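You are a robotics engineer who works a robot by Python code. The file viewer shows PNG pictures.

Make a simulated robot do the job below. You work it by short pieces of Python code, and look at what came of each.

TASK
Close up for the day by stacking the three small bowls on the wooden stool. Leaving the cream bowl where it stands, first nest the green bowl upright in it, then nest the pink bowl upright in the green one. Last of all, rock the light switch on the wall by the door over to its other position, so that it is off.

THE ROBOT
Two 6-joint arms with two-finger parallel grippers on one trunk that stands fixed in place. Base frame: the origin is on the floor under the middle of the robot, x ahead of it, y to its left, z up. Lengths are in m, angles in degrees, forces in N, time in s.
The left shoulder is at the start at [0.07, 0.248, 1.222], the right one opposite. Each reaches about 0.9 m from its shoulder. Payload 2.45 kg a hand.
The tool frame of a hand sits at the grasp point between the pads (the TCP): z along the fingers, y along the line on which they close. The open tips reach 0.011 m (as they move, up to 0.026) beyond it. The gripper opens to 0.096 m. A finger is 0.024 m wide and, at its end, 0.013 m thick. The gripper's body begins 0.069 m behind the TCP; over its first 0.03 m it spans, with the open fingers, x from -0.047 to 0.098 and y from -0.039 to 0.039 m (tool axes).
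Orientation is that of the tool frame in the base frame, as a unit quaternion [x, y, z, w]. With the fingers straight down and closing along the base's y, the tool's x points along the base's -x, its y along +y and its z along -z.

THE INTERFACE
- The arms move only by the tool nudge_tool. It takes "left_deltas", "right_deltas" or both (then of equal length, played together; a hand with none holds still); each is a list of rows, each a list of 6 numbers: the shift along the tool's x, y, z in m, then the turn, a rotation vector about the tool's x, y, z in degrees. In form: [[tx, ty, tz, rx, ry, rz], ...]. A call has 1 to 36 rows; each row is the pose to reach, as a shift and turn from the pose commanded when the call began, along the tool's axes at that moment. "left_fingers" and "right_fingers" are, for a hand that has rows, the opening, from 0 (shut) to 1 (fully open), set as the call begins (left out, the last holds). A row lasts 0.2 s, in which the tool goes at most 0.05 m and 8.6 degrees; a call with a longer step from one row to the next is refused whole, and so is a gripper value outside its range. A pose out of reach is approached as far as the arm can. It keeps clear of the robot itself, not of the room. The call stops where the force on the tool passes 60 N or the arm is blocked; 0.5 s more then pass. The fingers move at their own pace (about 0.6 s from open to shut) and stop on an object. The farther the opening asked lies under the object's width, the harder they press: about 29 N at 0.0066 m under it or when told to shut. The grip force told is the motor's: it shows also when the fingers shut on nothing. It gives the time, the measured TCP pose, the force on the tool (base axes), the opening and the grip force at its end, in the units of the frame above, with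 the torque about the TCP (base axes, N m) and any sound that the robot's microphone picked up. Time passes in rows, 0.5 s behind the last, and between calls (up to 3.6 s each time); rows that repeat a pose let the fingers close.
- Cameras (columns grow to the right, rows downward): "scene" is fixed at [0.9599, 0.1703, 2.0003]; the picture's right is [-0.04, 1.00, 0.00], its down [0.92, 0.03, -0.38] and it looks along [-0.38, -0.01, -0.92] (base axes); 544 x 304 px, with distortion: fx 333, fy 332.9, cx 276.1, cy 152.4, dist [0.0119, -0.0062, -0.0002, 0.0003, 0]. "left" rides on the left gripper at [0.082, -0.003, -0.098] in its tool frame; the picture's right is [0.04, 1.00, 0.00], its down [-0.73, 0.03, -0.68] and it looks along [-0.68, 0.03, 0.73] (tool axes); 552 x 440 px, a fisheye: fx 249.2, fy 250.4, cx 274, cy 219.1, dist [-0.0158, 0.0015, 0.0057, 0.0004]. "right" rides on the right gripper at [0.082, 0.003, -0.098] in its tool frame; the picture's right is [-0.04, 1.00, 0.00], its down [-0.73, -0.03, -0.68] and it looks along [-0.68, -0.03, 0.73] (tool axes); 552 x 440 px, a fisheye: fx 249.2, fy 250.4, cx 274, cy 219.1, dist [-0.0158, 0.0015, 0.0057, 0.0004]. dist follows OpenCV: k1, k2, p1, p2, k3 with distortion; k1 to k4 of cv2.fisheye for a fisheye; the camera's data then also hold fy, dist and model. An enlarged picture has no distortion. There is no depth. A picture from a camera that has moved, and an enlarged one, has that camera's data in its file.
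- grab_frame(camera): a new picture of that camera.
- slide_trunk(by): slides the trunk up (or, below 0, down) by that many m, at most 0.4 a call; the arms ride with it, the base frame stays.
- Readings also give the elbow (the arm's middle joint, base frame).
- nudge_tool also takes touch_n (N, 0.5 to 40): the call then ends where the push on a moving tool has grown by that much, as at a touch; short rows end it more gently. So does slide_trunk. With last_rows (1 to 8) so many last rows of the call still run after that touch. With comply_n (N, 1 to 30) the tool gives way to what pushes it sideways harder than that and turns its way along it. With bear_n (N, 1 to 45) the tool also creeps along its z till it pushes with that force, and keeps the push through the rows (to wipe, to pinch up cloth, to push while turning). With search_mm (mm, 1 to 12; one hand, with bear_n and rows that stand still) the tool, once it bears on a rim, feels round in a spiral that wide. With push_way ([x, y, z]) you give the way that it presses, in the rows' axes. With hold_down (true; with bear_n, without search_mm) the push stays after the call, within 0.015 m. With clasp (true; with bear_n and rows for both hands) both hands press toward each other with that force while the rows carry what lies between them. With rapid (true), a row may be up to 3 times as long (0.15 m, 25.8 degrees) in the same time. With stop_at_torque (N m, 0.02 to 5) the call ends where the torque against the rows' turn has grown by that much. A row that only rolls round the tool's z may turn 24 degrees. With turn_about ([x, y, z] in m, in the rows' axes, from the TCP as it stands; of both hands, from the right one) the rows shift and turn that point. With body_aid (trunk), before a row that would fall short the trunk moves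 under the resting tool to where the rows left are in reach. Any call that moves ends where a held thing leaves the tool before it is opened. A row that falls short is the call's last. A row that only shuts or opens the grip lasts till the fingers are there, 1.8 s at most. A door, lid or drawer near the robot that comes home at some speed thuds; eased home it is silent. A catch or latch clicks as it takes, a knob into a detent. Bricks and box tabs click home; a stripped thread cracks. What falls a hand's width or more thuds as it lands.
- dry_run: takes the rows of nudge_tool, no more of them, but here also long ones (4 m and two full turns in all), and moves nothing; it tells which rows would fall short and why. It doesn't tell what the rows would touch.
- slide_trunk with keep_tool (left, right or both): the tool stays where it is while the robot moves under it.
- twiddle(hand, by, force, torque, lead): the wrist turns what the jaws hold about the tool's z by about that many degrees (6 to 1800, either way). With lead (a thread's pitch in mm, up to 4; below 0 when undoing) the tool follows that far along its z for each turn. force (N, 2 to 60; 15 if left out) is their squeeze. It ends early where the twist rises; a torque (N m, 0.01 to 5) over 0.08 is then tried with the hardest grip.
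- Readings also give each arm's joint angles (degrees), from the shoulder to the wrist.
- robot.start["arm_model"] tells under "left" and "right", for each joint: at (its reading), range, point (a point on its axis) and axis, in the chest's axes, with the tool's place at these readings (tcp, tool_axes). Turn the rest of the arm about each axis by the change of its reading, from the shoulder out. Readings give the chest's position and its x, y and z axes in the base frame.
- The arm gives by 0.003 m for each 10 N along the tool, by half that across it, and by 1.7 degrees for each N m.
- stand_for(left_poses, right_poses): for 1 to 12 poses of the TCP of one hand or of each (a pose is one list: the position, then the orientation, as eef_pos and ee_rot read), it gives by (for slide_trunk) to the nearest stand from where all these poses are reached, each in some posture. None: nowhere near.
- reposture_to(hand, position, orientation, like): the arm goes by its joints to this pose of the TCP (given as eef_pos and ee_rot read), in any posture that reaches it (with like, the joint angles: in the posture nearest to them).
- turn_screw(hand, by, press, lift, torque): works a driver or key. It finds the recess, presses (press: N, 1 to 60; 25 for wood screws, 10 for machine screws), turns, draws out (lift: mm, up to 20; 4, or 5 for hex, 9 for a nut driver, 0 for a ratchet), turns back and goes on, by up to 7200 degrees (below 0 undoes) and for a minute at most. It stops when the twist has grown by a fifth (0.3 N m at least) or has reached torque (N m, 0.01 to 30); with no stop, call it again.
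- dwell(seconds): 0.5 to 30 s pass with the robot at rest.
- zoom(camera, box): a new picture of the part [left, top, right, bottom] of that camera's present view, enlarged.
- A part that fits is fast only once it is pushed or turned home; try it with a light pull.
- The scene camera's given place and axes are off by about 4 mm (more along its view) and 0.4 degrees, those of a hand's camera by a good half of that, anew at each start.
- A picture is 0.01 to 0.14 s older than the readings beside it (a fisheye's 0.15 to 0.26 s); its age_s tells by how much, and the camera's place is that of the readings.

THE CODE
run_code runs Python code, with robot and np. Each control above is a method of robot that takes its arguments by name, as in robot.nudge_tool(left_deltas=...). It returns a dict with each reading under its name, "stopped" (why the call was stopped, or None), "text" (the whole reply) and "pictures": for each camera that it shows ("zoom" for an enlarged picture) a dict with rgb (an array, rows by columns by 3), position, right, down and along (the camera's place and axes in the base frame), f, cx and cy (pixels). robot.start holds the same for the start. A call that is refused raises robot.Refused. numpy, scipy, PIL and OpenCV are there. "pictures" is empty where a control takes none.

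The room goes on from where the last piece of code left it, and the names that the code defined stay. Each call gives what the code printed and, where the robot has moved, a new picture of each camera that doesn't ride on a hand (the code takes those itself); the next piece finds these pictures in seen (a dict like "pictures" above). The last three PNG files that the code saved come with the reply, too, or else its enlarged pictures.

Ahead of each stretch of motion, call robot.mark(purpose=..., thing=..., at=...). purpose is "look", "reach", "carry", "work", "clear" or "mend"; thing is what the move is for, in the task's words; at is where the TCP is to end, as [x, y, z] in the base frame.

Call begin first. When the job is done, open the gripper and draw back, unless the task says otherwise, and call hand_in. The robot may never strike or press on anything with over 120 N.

Request:
begin()

```text
The code runs in /workdir/runs/start0.
time: 0.0
left_eef_pos: [0.4805, 0.4707, 1.4858]
left_ee_rot: [0.0, 1.0, 0.0, -0.001]
left_contact_force: [0.6, 0.2, 0.4]
left_ft_torque: [0.01, 0.0, 0.01]
left_grip_width: 0.0961
left_gripper_force: 0.0
left_joint angles: [160.8, 20.9, 0.0, 44.4, -21.5, -113.4, -16.1]
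left_elbow: [0.2151, 0.3817, 1.5449]
right_eef_pos: [0.5651, -0.2485, 1.3234]
right_ee_rot: [0.0, 1.0, -0.001, -0.001]
right_contact_force: [0.9, 0.1, -0.1]
right_ft_torque: [0.0, 0.0, -0.01]
right_grip_width: 0.096
right_gripper_force: 0.0
right_joint angles: [156.7, 0.0, 0.0, 76.7, 0.0, -79.9, 0.0]
right_elbow: [0.2491, -0.2489, 1.5528]
trunk travel left (down, up): [-0.707, 0.133]
chest position: [0.0044, 0.0017, 1.2223]
chest axes: [[1.0, 0.0, -0.0034], [0.0, 1.0, -0.0009], [0.0034, 0.0009, 1.0]]
at 0 s; pictures: scene
```

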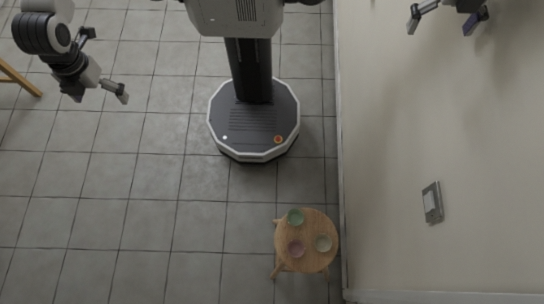

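```python
from PIL import Image
import json
print(robot.start.keys())
print(robot.start['arm_model'])
def sv(p,name,scale=1):
    im=Image.fromarray(p['rgb'])
    if scale!=1: im=im.resize((int(im.width*scale),int(im.height*scale)),Image.LANCZOS)
    im.save(name)
z1=robot.zoom(camera='scene',box=[260,195,350,285])['pictures']['zoom']
z2=robot.zoom(camera='scene',box=[400,170,465,235])['pictures']['zoom']
print({k:v for k,v in z1.items() if k!='rgb'},z1['rgb'].shape)
print({k:v for k,v in z2.items() if k!='rgb'},z2['rgb'].shape)
sv(z1,'a.png');sv(z2,'b.png')
l=robot.grab_frame(camera='left')['pictures']['left'];r=robot.grab_frame(camera='right')['pictures']['right']
print({k:v for k,v in l.items() if k!='rgb'})
Image.fromarray(np.hstack([l['rgb'],r['rgb']])).save('c.png')
```

```text
dict_keys(['stopped', 'text', 'time', 'left_eef_pos', 'left_ee_rot', 'left_contact_force', 'left_ft_torque', 'left_grip_width', 'left_gripper_force', 'left_joint angles', 'left_elbow', 'right_eef_pos', 'right_ee_rot', 'right_contact_force', 'right_ft_torque', 'right_grip_width', 'right_gripper_force', 'right_joint angles', 'right_elbow', 'trunk travel left (down, up)', 'chest position', 'chest axes', 'pictures', 'arm_model'])
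{'left': {'at': [160.77, 20.88, 0.0, 44.4, -21.51, -113.43, -16.12], 'range': [[-66.0, 170.0], [-23.0, 147.0], [0.0, 0.0], [2.0, 144.0], [-164.0, 164.0], [-115.0, 115.0], [-172.0, 172.0]], 'point': [[0.0659, 0.1749, 0.0006], [0.0659, 0.2472, 0.0007], [0.1002, 0.2873, 0.1003], [0.2097, 0.3808, 0.3226], [0.2829, 0.4139, 0.3891], [0.469, 0.4677, 0.4744], [0.4693, 0.4677, 0.4194]], 'axis': [[0.0, -1.0, -0.0009], [-0.9453, -0.0003, 0.3262], [0.0, 0.0, 0.0], [-0.1163, 0.9346, -0.3361], [-0.8792, -0.2543, -0.403], [0.2776, -0.9607, 0.0006], [-0.0057, -0.001, 1.0]], 'slides': [False, False, False, False, False, False, False], 'tcp': [0.4702, 0.4679, 0.2678], 'tool_axes': [[-1.0, 0.0001, -0.0057], [0.0001, 1.0, 0.001], [0.0057, 0.001, -1.0]]}, 'right': {'at': [156.71, 0.0, 0.0, 76.68, -0.01, -79.94, -0.01], 'range': [[-66.0, 170.0], [-23.0, 147.0], [0.0, 0.0], [2.0, 144.0], [-164.0, 164.0], [-115.0, 115.0], [-172.0, 172.0]], 'point': [[0.0659, -0.177, 0.0003], [0.0659, -0.2493, 0.0003], [0.1101, -0.2494, 0.104], [0.2418, -0.2496, 0.3338], [0.3452, -0.2496, 0.3474], [0.5537, -0.2496, 0.3115], [0.554, -0.2496, 0.2565]], 'axis': [[0.0, -1.0, -0.0009], [0.9199, 0.0003, -0.3922], [0.0, 0.0, 0.0], [0.0, 1.0, 0.0009], [0.9855, 0.0001, -0.1697], [0.0, -1.0, -0.0007], [0.005, 0.0007, -1.0]], 'slides': [False, False, False, False, False, False, False], 'tcp': [0.5548, -0.2495, 0.1049], 'tool_axes': [[-1.0, -0.0002, -0.005], [-0.0002, 1.0, 0.0007], [0.005, 0.0007, -1.0]]}}
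{'position': array([0.9599, 0.1703, 2.0003]), 'right': array([-0.0362,  0.9993,  0.    ]), 'down': array([ 0.923 ,  0.0334, -0.3832]), 'along': array([-0.383 , -0.0139, -0.9236]), 'f': 1137.8, 'cx': 173.3, 'cy': -145.5, 'age_s': 0.107} (307, 544, 3)
{'position': array([0.9599, 0.1703, 2.0003]), 'right': array([-0.0362,  0.9993,  0.    ]), 'down': array([ 0.923 ,  0.0334, -0.3832]), 'along': array([-0.383 , -0.0139, -0.9236]), 'f': 1576.2, 'cx': -466.0, 'cy': -83.2, 'age_s': 0.107} (307, 544, 3)
{'position': array([0.3972, 0.4682, 1.5835]), 'right': array([-4.060e-02,  9.992e-01, -7.000e-04]), 'down': array([0.7332, 0.0303, 0.6793]), 'along': array([ 0.6788,  0.027 , -0.7339]), 'f': 249.2, 'cx': 274.0, 'cy': 219.1, 'fy': 250.4, 'dist': array([-0.0158,  0.0015,  0.0057,  0.0004]), 'model': 'fisheye', 'age_s': 0.222}
at 0 s; pictures: a.png, b.png, c.png
```

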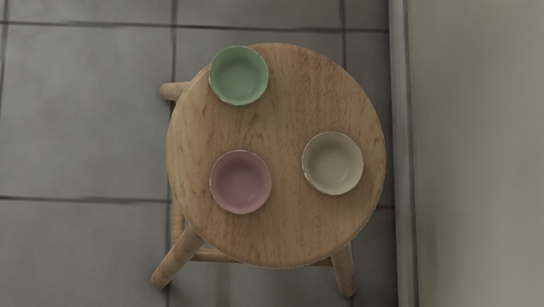

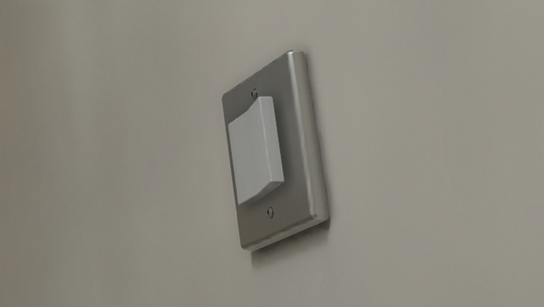

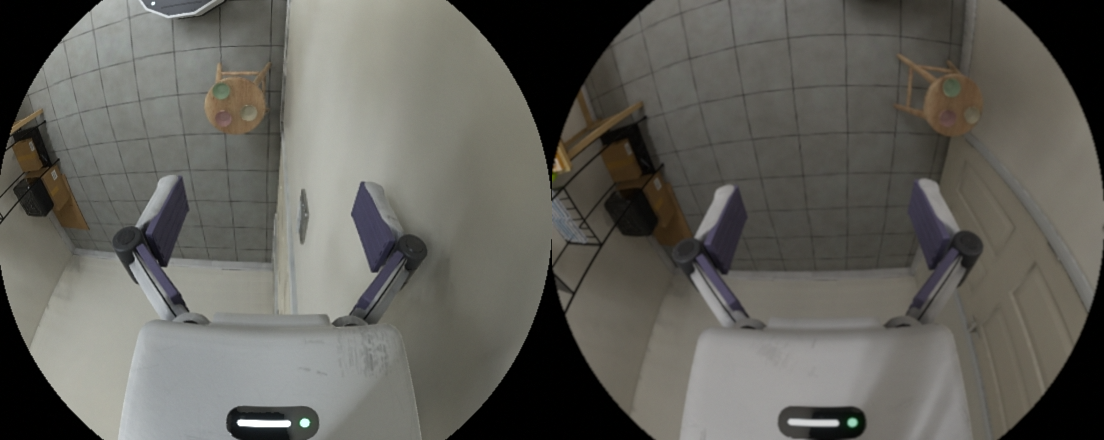

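```python
def Z(cam,box): return robot.zoom(camera=cam,box=box)['pictures']['zoom']
zs=Z('scene',[262,203,352,263])
zl=Z('left',[195,65,280,140])
zr=Z('right',[360,65,445,140])
for p in (zs,zl,zr): print({k:v for k,v in p.items() if k!='rgb'},p['rgb'].shape)
sv(zs,'a.png',2);sv(zl,'b.png',2);sv(zr,'c.png',2)
```

```text
{'position': array([0.9599, 0.1703, 2.0003]), 'right': array([-0.0362,  0.9993,  0.    ]), 'down': array([ 0.923 ,  0.0334, -0.3832]), 'along': array([-0.383 , -0.0139, -0.9236]), 'f': 1705.9, 'cx': 113.7, 'cy': -259.2, 'age_s': 0.107} (307, 544, 3)
{'position': array([0.3972, 0.4682, 1.5835]), 'right': array([-4.060e-02,  9.992e-01, -7.000e-04]), 'down': array([0.7332, 0.0303, 0.6793]), 'along': array([ 0.6788,  0.027 , -0.7339]), 'f': 1324.3, 'cx': 511.1, 'cy': 985.5, 'age_s': 0.222} (552, 552, 3)
{'position': array([ 0.4829, -0.2449,  1.4213]), 'right': array([ 4.090e-02,  9.992e-01, -5.000e-04]), 'down': array([ 0.7342, -0.0297,  0.6783]), 'along': array([ 0.6776, -0.0281, -0.7348]), 'f': 884.8, 'cx': -331.3, 'cy': 823.4, 'age_s': 0.162} (552, 552, 3)
at 0 s; pictures: a.png, b.png, c.png
```

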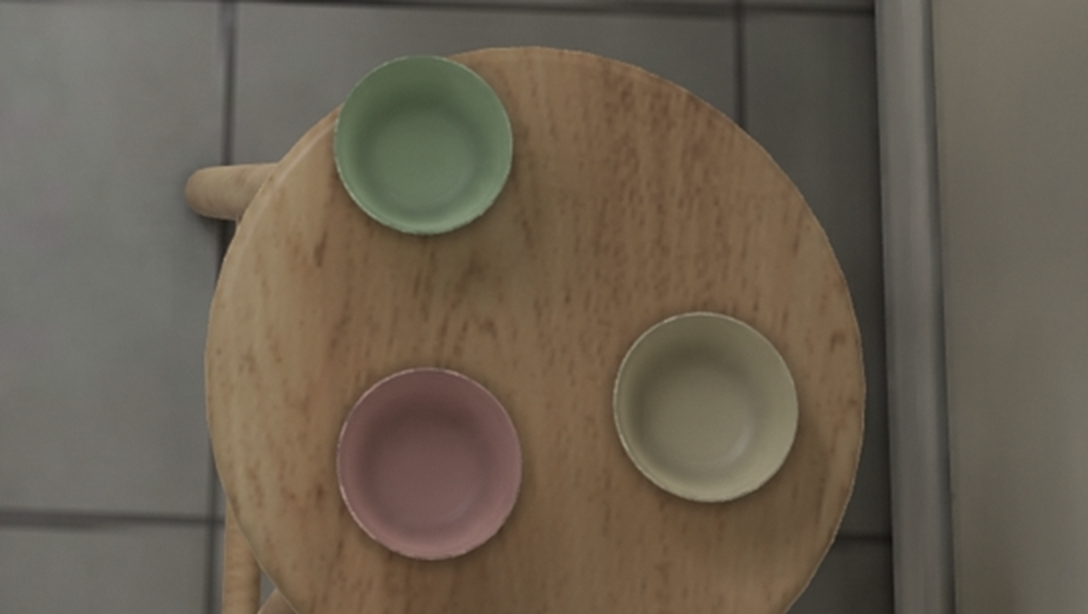

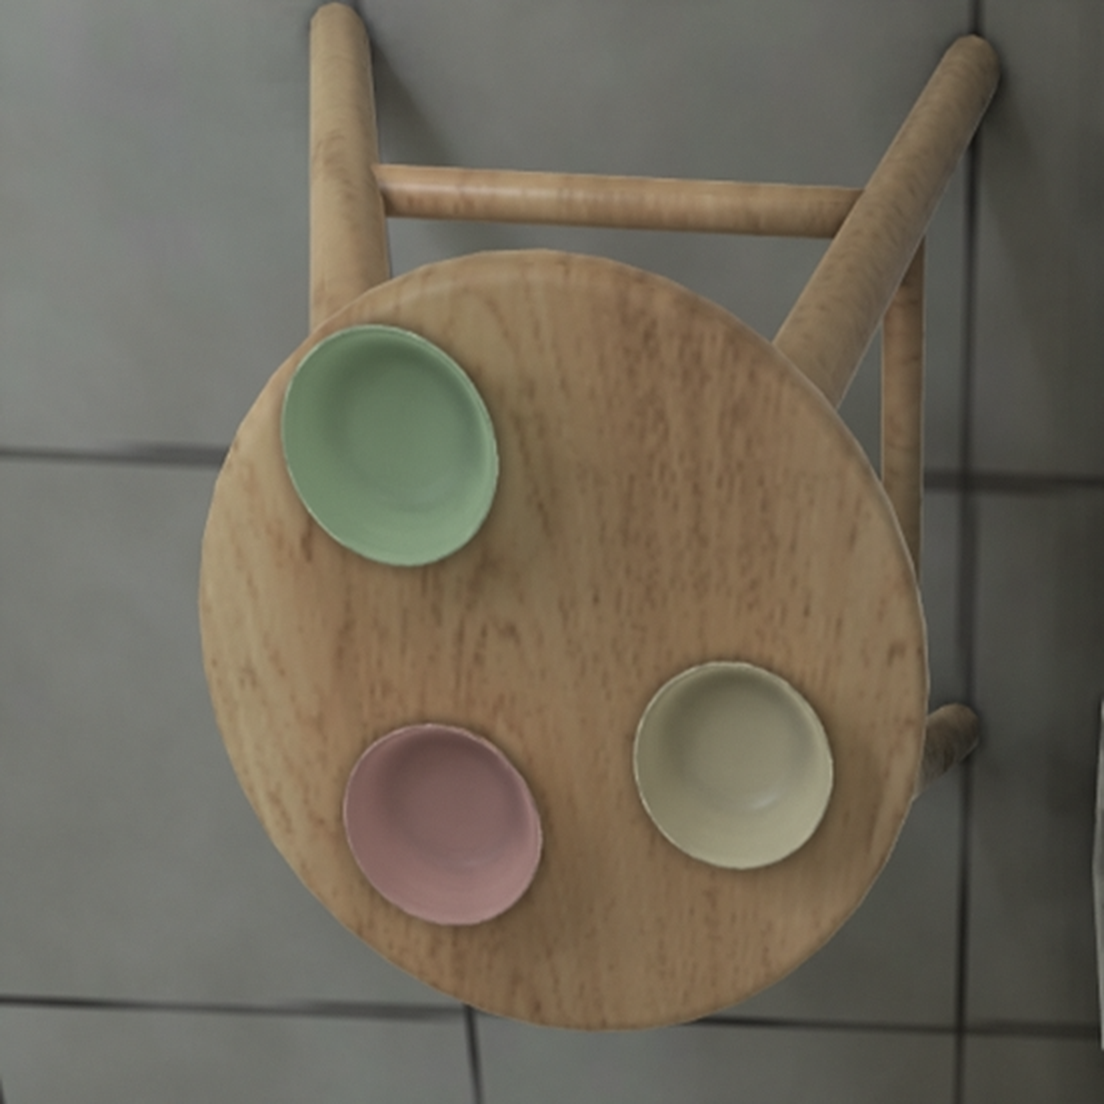

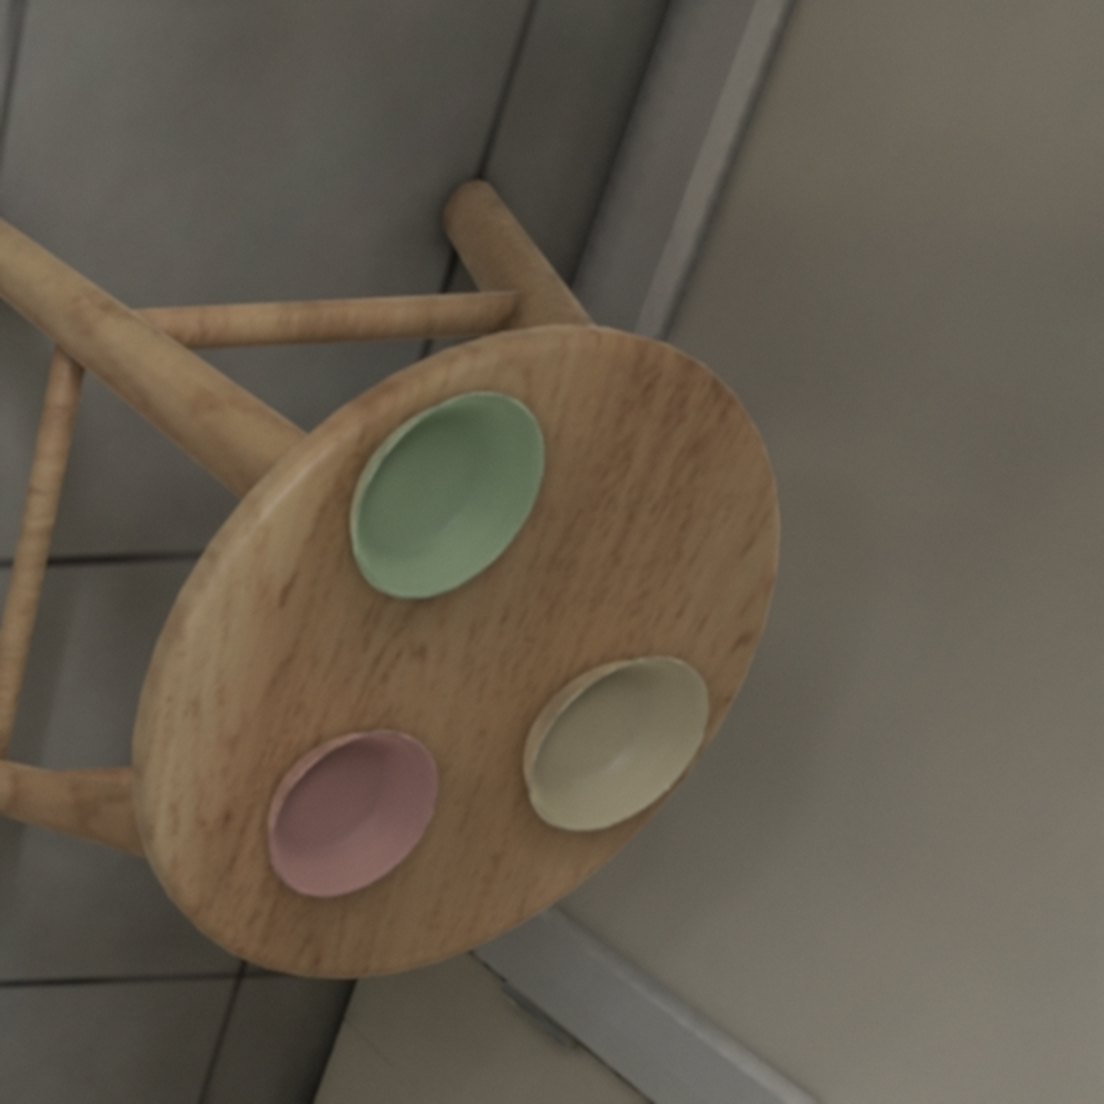

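```python
import cv2
from scipy.optimize import least_squares
from scipy.spatial.transform import Rotation as R
def ray(p,u,v):
    d=p['right']*(u-p['cx'])/p['f']+p['down']*(v-p['cy'])/p.get('fy',p['f'])+p['along']
    return np.array(p['position']),d/np.linalg.norm(d)
def proj(p,X):
    X=np.atleast_2d(X)-p['position']
    x=X@p['right'];y=X@p['down'];z=X@p['along']
    if p.get('model')=='fisheye':
        r=np.hypot(x,y);th=np.arctan2(r,z);k=p['dist']
        td=th*(1+k[0]*th**2+k[1]*th**4+k[2]*th**6+k[3]*th**8)
        return np.c_[p['cx']+p['f']*td*x/r,p['cy']+p['fy']*td*y/r]
    return np.c_[p['cx']+p['f']*x/z,p['cy']+p.get('fy',p['f'])*y/z]
def tri(obs):
    A=np.zeros((3,3));b=np.zeros(3);rs=[ray(*o) for o in obs]
    for o,d in rs:
        M=np.eye(3)-np.outer(d,d);A+=M;b+=M@o
    X=np.linalg.solve(A,b)
    return X,[round(float(np.linalg.norm(np.cross(X-o,d))),4) for o,d in rs]
def onz(p,u,v,z):
    o,d=ray(p,u,v);return o+d*(z-o[2])/d[2]
def h(u,v,s=2): return ((u+.5)/s-.5,(v+.5)/s-.5)
pts={'green':[[(334,145),(423,55),(513,145),(424,235)],[(282,430),(372,324),(499,460),(410,566)],[(351,520),(490,392),(545,455),(415,598)]],
'pink':[[(337,462),(429,367),(522,463),(430,560)],[(343,812),(430,723),(543,835),(455,925)],[(268,830),(385,730),(438,785),(325,896)]],
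'cream':[[(613,405),(705,311),(798,408),(706,502)],[(633,760),(728,661),(833,770),(740,869)],[(525,770),(660,657),(709,708),(580,830)]],
'seat':[[(206,375),(530,46),(864,390)],[(199,600),(535,249),(929,680),(600,1029)],[(132,750),(580,324),(780,530),(345,978)]]}
for k,v in pts.items():
    if k!='seat':
        obs=[(p,*h((q[0][0]+q[2][0])/2,(q[1][1]+q[3][1])/2)) for p,q in zip((zs,zl,zr),v)]
        X,e=tri(obs);print(k,X.round(4),e, [tri([obs[i],obs[j]])[0].round(4) for i,j in((0,1),(0,2),(1,2))])
    def res(x):
        return [np.linalg.norm(onz(p,*h(*u),x[2])[:2]-x[:2])-x[3] for p,q in zip((zs,zl,zr),v) for u in q]
    s=least_squares(res,[.7,.3,.6,.04]);print('  ',k,s.x.round(4),np.abs(s.fun).max().round(4))
```

```text
green [0.6548 0.2446 0.4955] [0.0051, 0.0022, 0.0061] [array([0.6519, 0.2467, 0.5021]), array([0.6551, 0.2419, 0.5017]), array([0.6589, 0.2452, 0.4873])]
   green [0.6559 0.244  0.495  0.0395] 0.007
pink [0.7899 0.2491 0.4946] [0.0043, 0.0022, 0.0056] [array([0.7868, 0.251 , 0.4993]), array([0.7897, 0.2466, 0.5003]), array([0.7945, 0.2497, 0.4871])]
   pink [0.7908 0.2487 0.4947 0.0396] 0.0058
cream [0.7624 0.3664 0.4946] [0.005, 0.0017, 0.0062] [array([0.759 , 0.3679, 0.5019]), array([0.7624, 0.3641, 0.4989]), array([0.7671, 0.3672, 0.4869])]
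   cream [0.7635 0.3659 0.4941 0.0397] 0.0067
   seat [0.7478 0.297  0.4459 0.1473] 0.0085
at 0 s; pictures: none, as the robot has not moved
```

```python
ws=Z('scene',[405,175,461,230])
wl=Z('left',[270,180,340,250])
print(proj(r,np.array([[.75,.56,1.15]])))
wr=Z('right',[440,220,550,330])
for p in (ws,wl,wr): print({k:v for k,v in p.items() if k!='rgb'},p['rgb'].shape)
sv(ws,'a.png',2);sv(wl,'b.png',2);sv(wr,'c.png',2)
```

```text
[[561.38253562 214.91238559]]
{'position': array([0.9599, 0.1703, 2.0003]), 'right': array([-0.0362,  0.9993,  0.    ]), 'down': array([ 0.923 ,  0.0334, -0.3832]), 'along': array([-0.383 , -0.0139, -0.9236]), 'f': 1864.5, 'cx': -603.9, 'cy': -126.5, 'age_s': 0.107} (307, 544, 3)
{'position': array([0.3972, 0.4682, 1.5835]), 'right': array([-4.060e-02,  9.992e-01, -7.000e-04]), 'down': array([0.7332, 0.0303, 0.6793]), 'along': array([ 0.6788,  0.027 , -0.7339]), 'f': 1902.5, 'cx': 30.8, 'cy': 308.3, 'age_s': 0.222} (552, 552, 3)
{'position': array([ 0.4829, -0.2449,  1.4213]), 'right': array([ 4.090e-02,  9.992e-01, -5.000e-04]), 'down': array([ 0.7342, -0.0297,  0.6783]), 'along': array([ 0.6776, -0.0281, -0.7348]), 'f': 257.9, 'cx': -1.2, 'cy': -1.2, 'age_s': 0.162} (552, 552, 3)
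at 0 s; pictures: a.png, b.png, c.png
```

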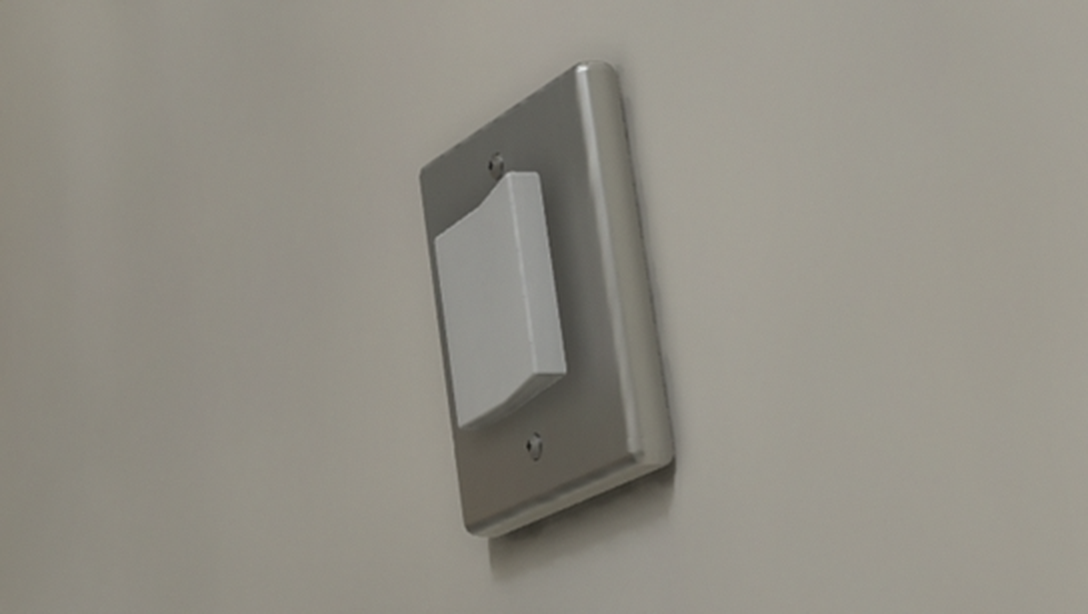

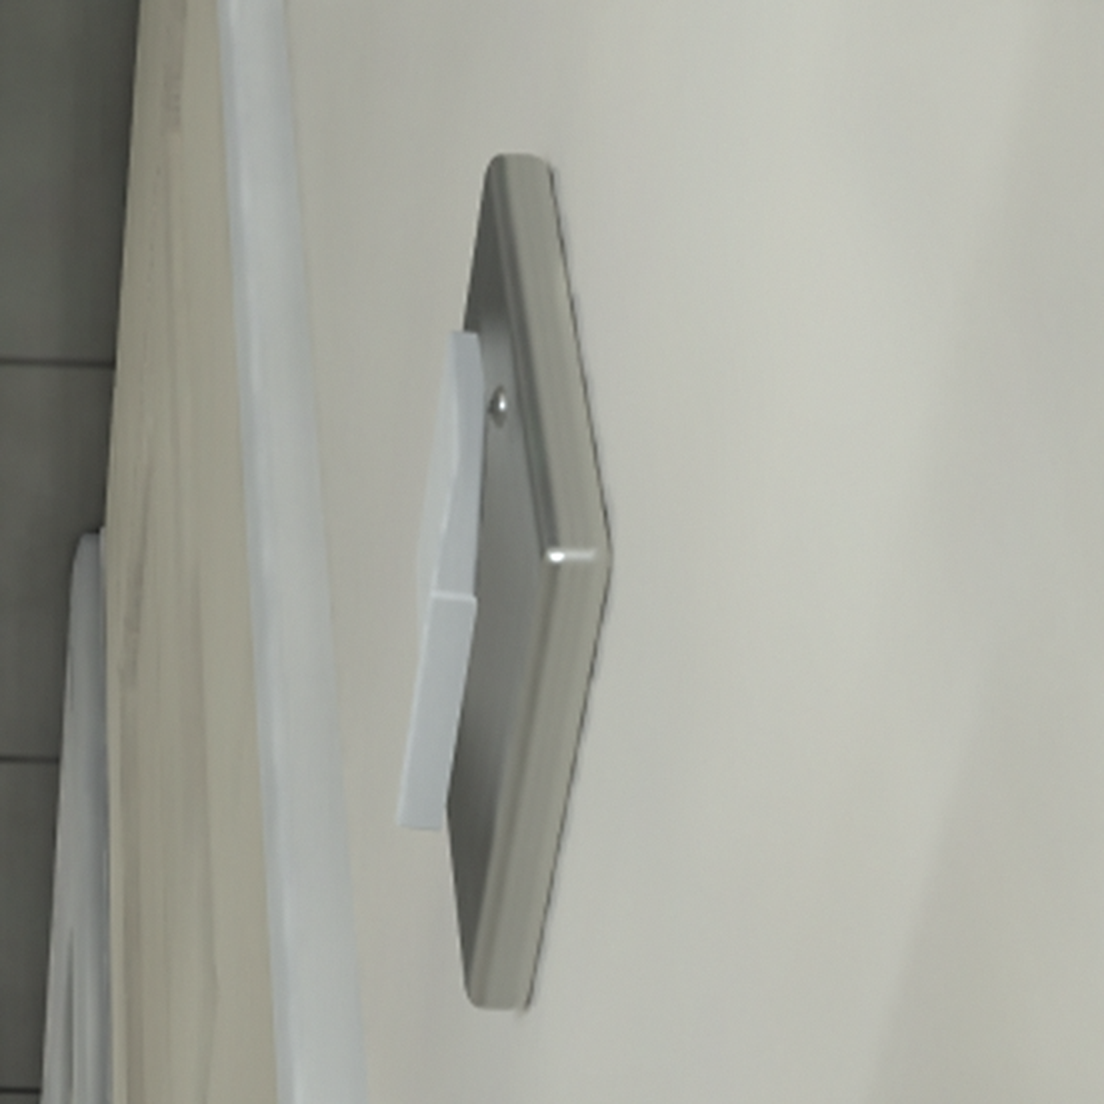

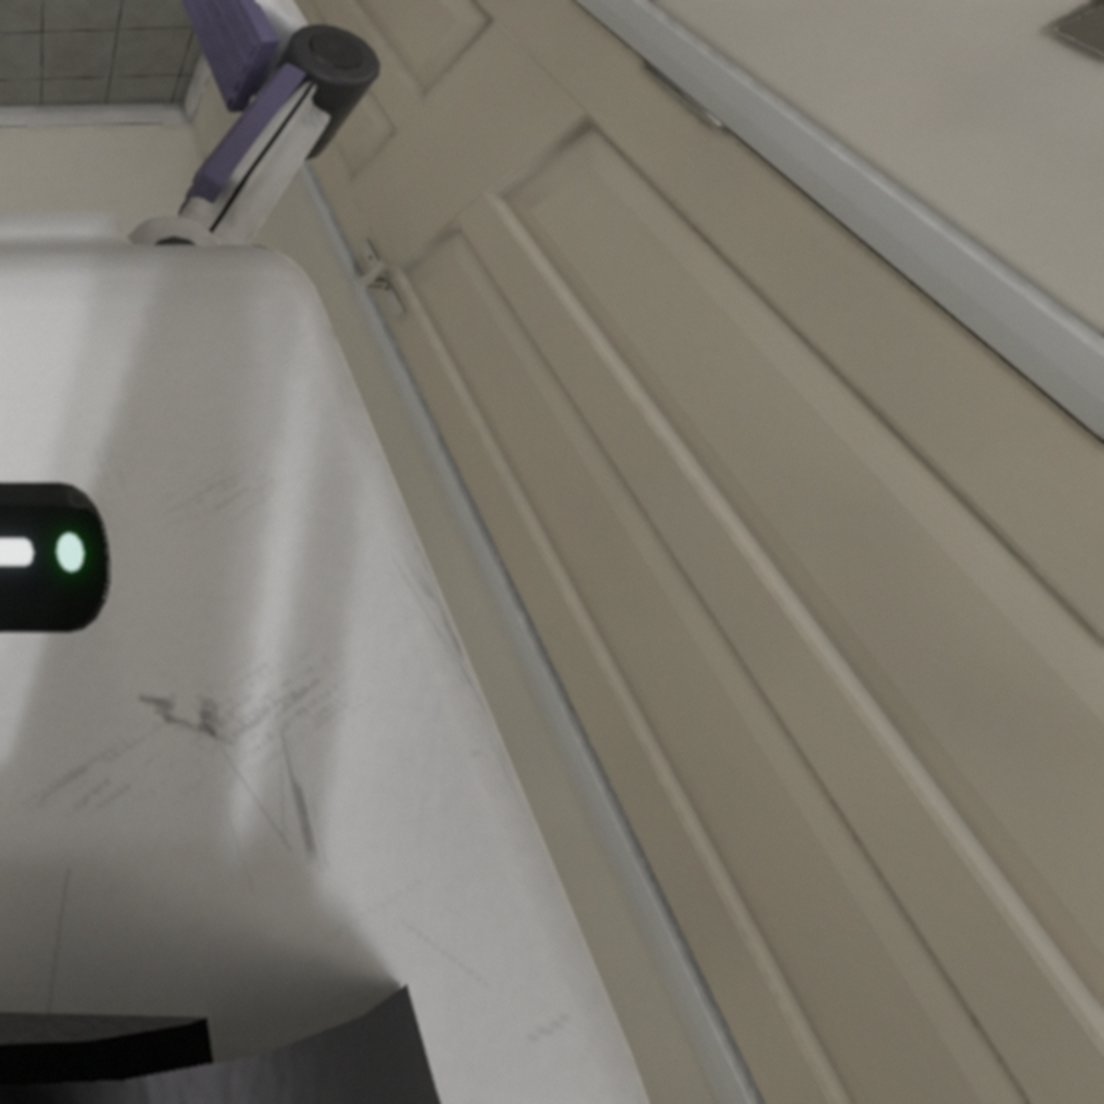

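```python
for n,a,b in [('top near',(509,173),(433,595)),('top far',(535,374),(399,824)),('bot near',(436,238),(452,332)),('top near back',(539,173),(476,598)),('top far back',(566,373),(441,828)),('screw',(495,165),(498,405)),('plate tn',(583,68),(552,555)),('plate bn',(420,172),(490,160)),('plate tf',(636,458),(470,1000)),('wall tn',(618,66),(611,552)),('wall tf',(675,460),(528,1005)),('mid near',(478,207),(457,465))]:
    X,e=tri([(ws,*h(*a)),(wl,*h(*b))]);print(n,X.round(4),e)
sc=robot.start['pictures']['scene']
print([onz(sc,u,v,0).round(3) for u,v in[(334,20),(338,150),(342,280)]])
print([onz(zs,*h(u,v),0).round(3) for u,v in[(876,10),(893,600)]])
for q in ([0,1,0,0],):
  print(robot.stand_for(left_poses=[[.656,.244,.48]+q,[.79,.249,.48]+q,[.763,.366,.49]+q,[.79,.249,.6]+q])['text'])
  print(robot.stand_for(right_poses=[[.656,.244,.48]+q,[.79,.249,.48]+q,[.763,.366,.49]+q])['text'])
```

```text
top near [0.7238 0.5297 1.2248] [0.0012, 0.0012]
top far [0.7672 0.5298 1.2234] [0.0011, 0.0011]
bot near [0.7234 0.536  1.171 ] [0.0011, 0.0011]
top near back [0.7237 0.5355 1.2254] [0.0015, 0.0015]
top far back [0.767  0.5356 1.2243] [0.0013, 0.0013]
screw [0.714  0.5392 1.1982] [0.0012, 0.0012]
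plate tn [0.7042 0.5416 1.2388] [0.0017, 0.0017]
plate bn [0.7038 0.5402 1.1576] [0.0012, 0.0012]
plate tf [0.7874 0.5411 1.2372] [0.0015, 0.0015]
wall tn [0.7035 0.5489 1.2388] [0.0019, 0.0019]
wall tf [0.7877 0.5489 1.2376] [0.0014, 0.0014]
mid near [0.7239 0.5344 1.1986] [0.0007, 0.0007]
[array([-1.002,  0.55 ,  0.   ]), array([0.099, 0.543, 0.   ]), array([0.892, 0.538, 0.   ])]
[array([0.457, 0.539, 0.   ]), array([0.793, 0.536, 0.   ])]
by: None
by: None
at 0 s; pictures: scene
```

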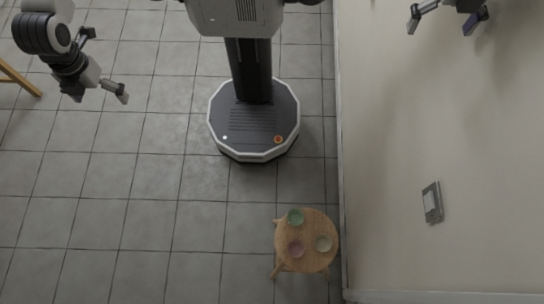

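```python
from scipy.spatial.transform import Slerp
from scipy.interpolate import CubicSpline, BSpline
def Rp(pitch,yaw=0): return R.from_euler('z',yaw,degrees=True)*R.from_euler('y',-pitch,degrees=True)*R.from_quat([0,1,0,0])
print(Rp(25).as_matrix().round(3))
for pit in (15,20,25,30):
    q=list(Rp(pit).as_quat())
    print(pit,robot.stand_for(left_poses=[[.656,.244,.49]+q,[.79,.249,.49]+q,[.763,.366,.50]+q,[.79,.249,.58]+q])['text'])
def bez(P,s):
    P=np.array(P,float)
    if len(P)==2: return P[0]+np.outer(s,P[1]-P[0])
    k=min(3,len(P)-1);n=len(P)
    t=np.r_[[0]*k,np.linspace(0,1,n-k+1),[1]*k]
    return BSpline(t,P,k)(s)
def path(p0,R0,ctrl,R1,n,rot_span=(0,1),ease=True):
    dense=bez([p0]+list(ctrl),np.linspace(0,1,400))
    L=np.r_[0,np.cumsum(np.linalg.norm(np.diff(dense,axis=0),axis=1))]
    t=np.arange(1,n+1)/n
    s=(1-np.cos(np.pi*t))/2 if ease else t
    P=np.c_[[np.interp(s*L[-1],L,dense[:,i]) for i in range(3)]].T
    tt=np.clip((t-rot_span[0])/(rot_span[1]-rot_span[0]),0,1)
    sr=(1-np.cos(np.pi*tt))/2 if ease else tt
    Rs=Slerp([0,1],R.concatenate([R0,R1]))(sr)
    return P,Rs
def rows(p0,R0,P,Rs):
    out=[list(map(float,np.r_[R0.inv().apply(P[i]-p0),(R0.inv()*Rs[i]).as_rotvec(degrees=True)])) for i in range(len(P))]
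    return out
def pose(r): return np.array(r['left_eef_pos']),R.from_quat(r['left_ee_rot'])
def show(r):
    print('\n'.join(l for l in r['text'].split('\n') if not l.startswith('right_')))
cp,cR=pose(robot.start)
RG=Rp(22)
pre=np.array([.656,.244,.495])-RG.apply([0,0,.095])
print(pre)
P,Rs=path(cp,cR,[[.56,.32,1.38],pre+[0,0,.4]],RG,20)
rw=rows(cp,cR,P,Rs)
print(np.linalg.norm(np.diff(P,axis=0),axis=1).max())
print(robot.dry_run(left_deltas=rw)['text'])
```

```text
[[-0.906  0.     0.423]
 [ 0.     1.     0.   ]
 [-0.423  0.    -0.906]]
15 by: None
20 by: -0.5
25 by: -0.5
30 by: -0.5
[0.62041237 0.244      0.58308247]
0.04550471074307791
every row is in reach
at 0 s; pictures: scene
```

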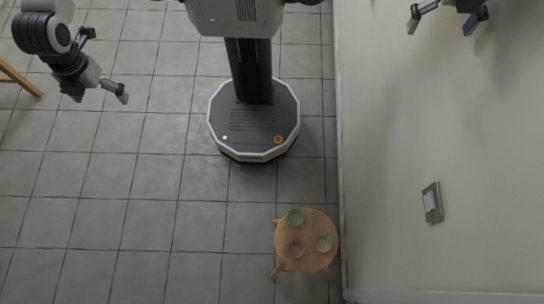

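```python
am=robot.start['arm_model']['left']
def fk(q):
    Rm=R.identity();t=np.zeros(3);pts=[]
    for i in range(7):
        p=np.array(am['point'][i]);a=np.array(am['axis'][i])
        pts.append(Rm.apply(p)+t)
        if np.linalg.norm(a)>0:
            Ri=R.from_rotvec(a/np.linalg.norm(a)*np.radians(q[i]-am['at'][i]))
            t=t+Rm.apply(p-Ri.apply(p));Rm=Rm*Ri
    return Rm.apply(am['tcp'])+t,Rm*R.from_matrix(np.array(am['tool_axes']).T),np.array(pts)
def ik(p,Rt,chest,q0=(110,0,0,50,0,-40,0)):
    idx=[0,1,3,4,5,6]
    def f(x):
        q=np.zeros(7);q[idx]=x;a,b,_=fk(q)
        return np.r_[a+chest-p,.3*(b*Rt.inv()).as_rotvec()]
    lo=[am['range'][i][0] for i in idx];hi=[am['range'][i][1] for i in idx]
    s=least_squares(f,np.array(q0,float)[idx],bounds=(lo,hi));q=np.zeros(7);q[idx]=s.x
    return q,np.linalg.norm(s.fun),fk(q)[2]+chest
ch0=np.array(robot.start['chest position'])
for by in(-.4,-.5):
  for pit in (22,25,28):
    for p in ([.656,.244,.49],[.79,.249,.49],[.763,.366,.50]):
        q,e,pt=ik(np.array(p),Rp(pit),ch0+[0,0,by]);print(by,pit,p,q.round(0),round(e,4),pt[3].round(3))
for pit in (25,30,35):
  q=list(Rp(pit).as_quat())
  for p in ([.656,.244,.49],[.79,.249,.49],[.763,.366,.50],[.79,.249,.89]): print(pit,p,robot.stand_for(left_poses=[p+q])['text'])
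```

```text
-0.4 22 [0.656, 0.244, 0.49] [115.  -1.   0.  91.   2.  -2.  -2.] 0.0 [0.424 0.244 0.953]
-0.4 22 [0.79, 0.249, 0.49] [ 98.  -0.   0.  46.   0. -31.  -0.] 0.0 [0.447 0.249 0.846]
-0.4 22 [0.763, 0.366, 0.5] [103.  12.   0.  54.   4. -27. -15.] 0.0 [0.436 0.324 0.875]
-0.4 25 [0.656, 0.244, 0.49] [115.  -1.   0.  93.  -1.   3.   2.] 0.0 [0.424 0.244 0.954]
-0.4 25 [0.79, 0.249, 0.49] [100.  -0.   0.  50.   0. -24.  -0.] 0.0 [0.446 0.249 0.856]
-0.4 25 [0.763, 0.366, 0.5] [104.  12.   0.  58.   6. -21. -18.] 0.0 [0.434 0.326 0.882]
-0.4 28 [0.656, 0.244, 0.49] [115.  -1.   0.  95.  -0.   8.   1.] 0.0 [0.424 0.244 0.954]
-0.4 28 [0.79, 0.249, 0.49] [101.  -0.   0.  54.   0. -19.  -0.] 0.0 [0.445 0.249 0.863]
-0.4 28 [0.763, 0.366, 0.5] [105.  12.   0.  61.  10. -16. -22.] 0.0 [0.433 0.328 0.888]
-0.5 22 [0.656, 0.244, 0.49] [128.  -1.   0.  96.   1. -10.  -1.] 0.0 [0.386 0.244 0.928]
-0.5 22 [0.79, 0.249, 0.49] [110.   0.   0.  53.   0. -35.  -0.] 0.0 [0.434 0.249 0.823]
-0.5 22 [0.763, 0.366, 0.5] [114.  12.   0.  60.  -1. -33. -11.] 0.0 [0.417 0.327 0.848]
-0.5 25 [0.656, 0.244, 0.49] [128.  -1.   0.  98.   2.  -5.  -2.] 0.0 [0.385 0.244 0.93 ]
-0.5 25 [0.79, 0.249, 0.49] [111.   0.   0.  57.   0. -30.  -0.] 0.0 [0.431 0.249 0.832]
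-0.5 25 [0.763, 0.366, 0.5] [116.  12.   0.  64.  -0. -27. -12.] 0.0 [0.414 0.33  0.855]
-0.5 28 [0.656, 0.244, 0.49] [128.  -1.   0. 100.  34.  -0. -33.] 0.0 [0.384 0.243 0.932]
-0.5 28 [0.79, 0.249, 0.49] [113.   0.   0.  61.   0. -24.  -0.] 0.0 [0.429 0.249 0.84 ]
-0.5 28 [0.763, 0.366, 0.5] [117.  13.   0.  67.   1. -22. -14.] 0.0 [0.411 0.332 0.861]
25 [0.656, 0.244, 0.49] by: -0.3
25 [0.79, 0.249, 0.49] by: -0.5
25 [0.763, 0.366, 0.5] by: -0.5
25 [0.79, 0.249, 0.89] by: -0.1
30 [0.656, 0.244, 0.49] by: -0.3
30 [0.79, 0.249, 0.49] by: -0.5
30 [0.763, 0.366, 0.5] by: -0.5
30 [0.79, 0.249, 0.89] by: -0.1
35 [0.656, 0.244, 0.49] by: -0.3
35 [0.79, 0.249, 0.49] by: -0.5
35 [0.763, 0.366, 0.5] by: -0.5
35 [0.79, 0.249, 0.89] by: -0.1
at 0 s; pictures: scene
```

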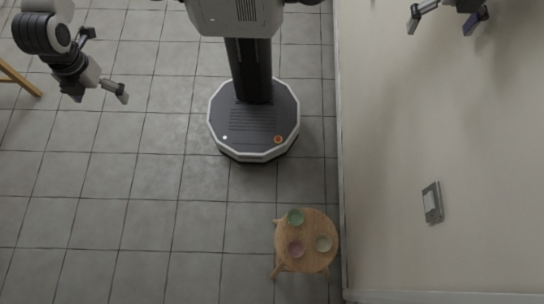

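```python
for dz in (.4,.5):
  for pg,pp in ((16,22),(18,25)):
    W=[([.63,.244,.585],pg),([.656,.244,.49],pg),([.656,.244,.56],pg),([.763,.366,.56],pg),([.763,.366,.50],pg),([.763,.249,.57],pp),([.79,.249,.49],pp),([.79,.249,.57],pp),([.763,.366,.57],pp),([.763,.366,.51],pp)]
    P=np.array([w[0] for w in W])+[0,0,dz];Rs=R.concatenate([Rp(w[1]) for w in W])
    print(dz,pg,pp,robot.dry_run(left_deltas=rows(cp,cR,P,Rs))['text'])
    print([ik(P[i],Rs[i],ch0)[0][[3,5]].round(0).tolist() for i in range(len(W))])
```

```text
0.4 16 22 every row is in reach
[[97.0, -16.0], [86.0, -12.0], [90.0, -17.0], [50.0, -41.0], [45.0, -39.0], [63.0, -28.0], [46.0, -31.0], [52.0, -34.0], [59.0, -30.0], [55.0, -27.0]]
0.4 18 25 every row is in reach
[[99.0, -12.0], [88.0, -9.0], [91.0, -14.0], [53.0, -37.0], [49.0, -34.0], [67.0, -22.0], [50.0, -24.0], [56.0, -28.0], [63.0, -25.0], [59.0, -22.0]]
0.5 16 22 every row is in reach
[[96.0, -27.0], [90.0, -20.0], [90.0, -28.0], [51.0, -49.0], [51.0, -44.0], [64.0, -36.0], [53.0, -35.0], [53.0, -42.0], [60.0, -39.0], [60.0, -33.0]]
0.5 18 25 every row is in reach
[[98.0, -24.0], [92.0, -17.0], [92.0, -24.0], [54.0, -46.0], [54.0, -40.0], [68.0, -31.0], [57.0, -30.0], [57.0, -37.0], [64.0, -34.0], [64.0, -28.0]]
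at 0 s; pictures: scene
```

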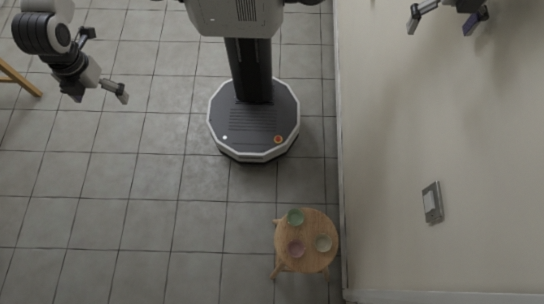

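```python
RG=Rp(16)
pre=np.array([.656,.244,.495])-RG.apply([0,0,.09])
robot.mark(purpose='reach',thing='green bowl',at=list(map(float,pre)))
P,Rs=path(cp,cR,[[.56,.32,1.38],pre+[0,0,.4]],RG,20)
rw=rows(cp,cR,P,Rs)
r1=robot.nudge_tool(left_deltas=rw,left_fingers=1.0);show(r1)
if not r1['stopped'] and np.linalg.norm(pose(r1)[0]-P[-1])<.01:
    r2=robot.slide_trunk(by=-.4);show(r2)
l1=robot.grab_frame(camera='left')['pictures']['left'];rr1=robot.grab_frame(camera='right')['pictures']['right']
sv(l1,'a.png',2);sv(rr1,'b.png',2)
```

```text
time: 5.0
left_eef_pos: [0.6297, 0.2437, 0.9826]
left_ee_rot: [-0.001, 0.99, 0.002, 0.141]
left_contact_force: [0.2, 0.9, -0.3]
left_ft_torque: [-0.03, 0.0, 0.0]
left_grip_width: 0.0961
left_gripper_force: 0.0
left_joint angles: [129.0, -0.9, 0.0, 98.1, 0.7, -14.6, 0.1]
left_elbow: [0.3833, 0.2408, 1.4345]
left joints allow a turn about the tool's z of: [170.0, -170.0]
trunk travel left (down, up): [-0.707, 0.133]
chest position: [0.0054, 0.0004, 1.2226]
chest axes: [[1.0, 0.0, -0.0041], [0.0, 1.0, 0.0], [0.0041, 0.0, 1.0]]
time: 10.3
left_eef_pos: [0.6295, 0.2428, 0.5831]
left_ee_rot: [-0.001, 0.99, 0.002, 0.141]
left_contact_force: [0.3, -0.4, 0.1]
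left_ft_torque: [0.02, -0.02, -0.01]
left_grip_width: 0.0961
left_gripper_force: 0.1
left_joint angles: [128.9, -0.8, 0.0, 97.8, 0.6, -14.9, 0.2]
left_elbow: [0.3822, 0.244, 1.0354]
trunk travel left (down, up): [-0.307, 0.533]
chest position: [0.0039, 0.0002, 0.8226]
chest axes: [[1.0, 0.0, -0.0042], [0.0, 1.0, 0.0], [0.0042, 0.0, 1.0]]
at 10 s; pictures: scene, a.png, b.png
```

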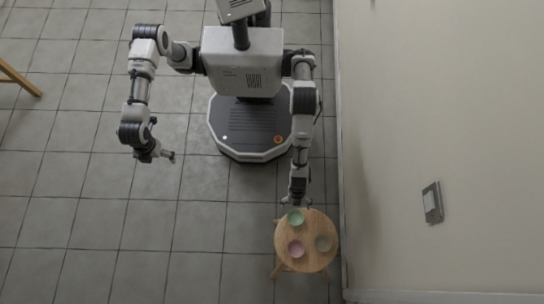

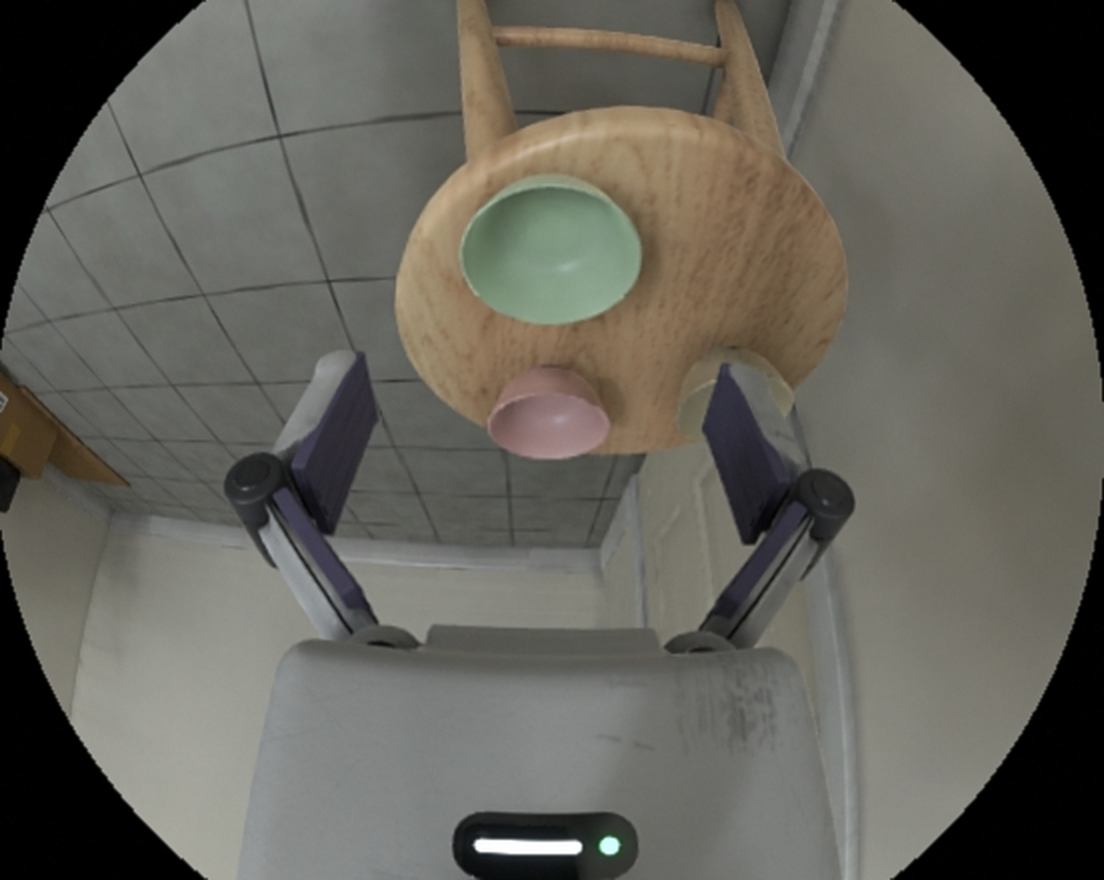

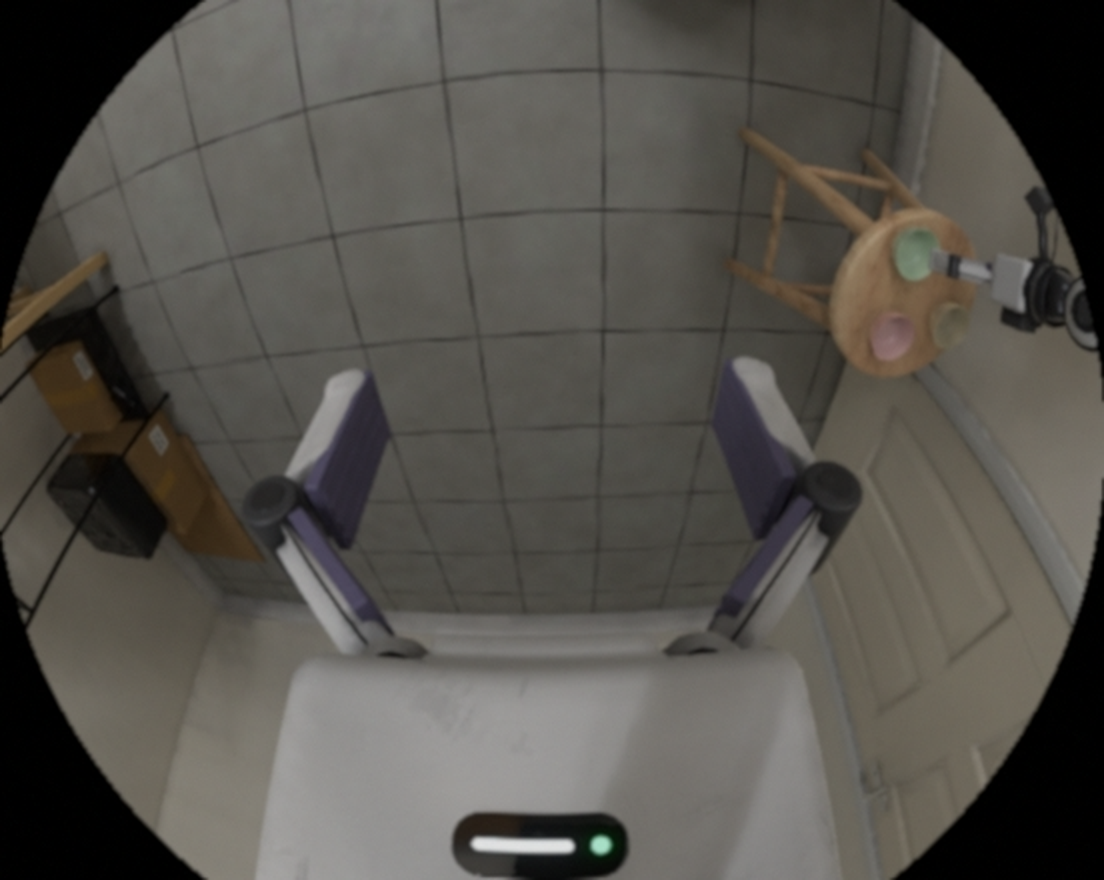

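```python
g1=Z('left',[220,72,332,184]);p1=Z('left',[238,168,312,242]);c1=Z('left',[330,162,404,236])
sv(g1,'a.png',2);sv(p1,'b.png',2);sv(c1,'c.png',2)
```

```text
at 10 s; pictures: a.png, b.png, c.png
```

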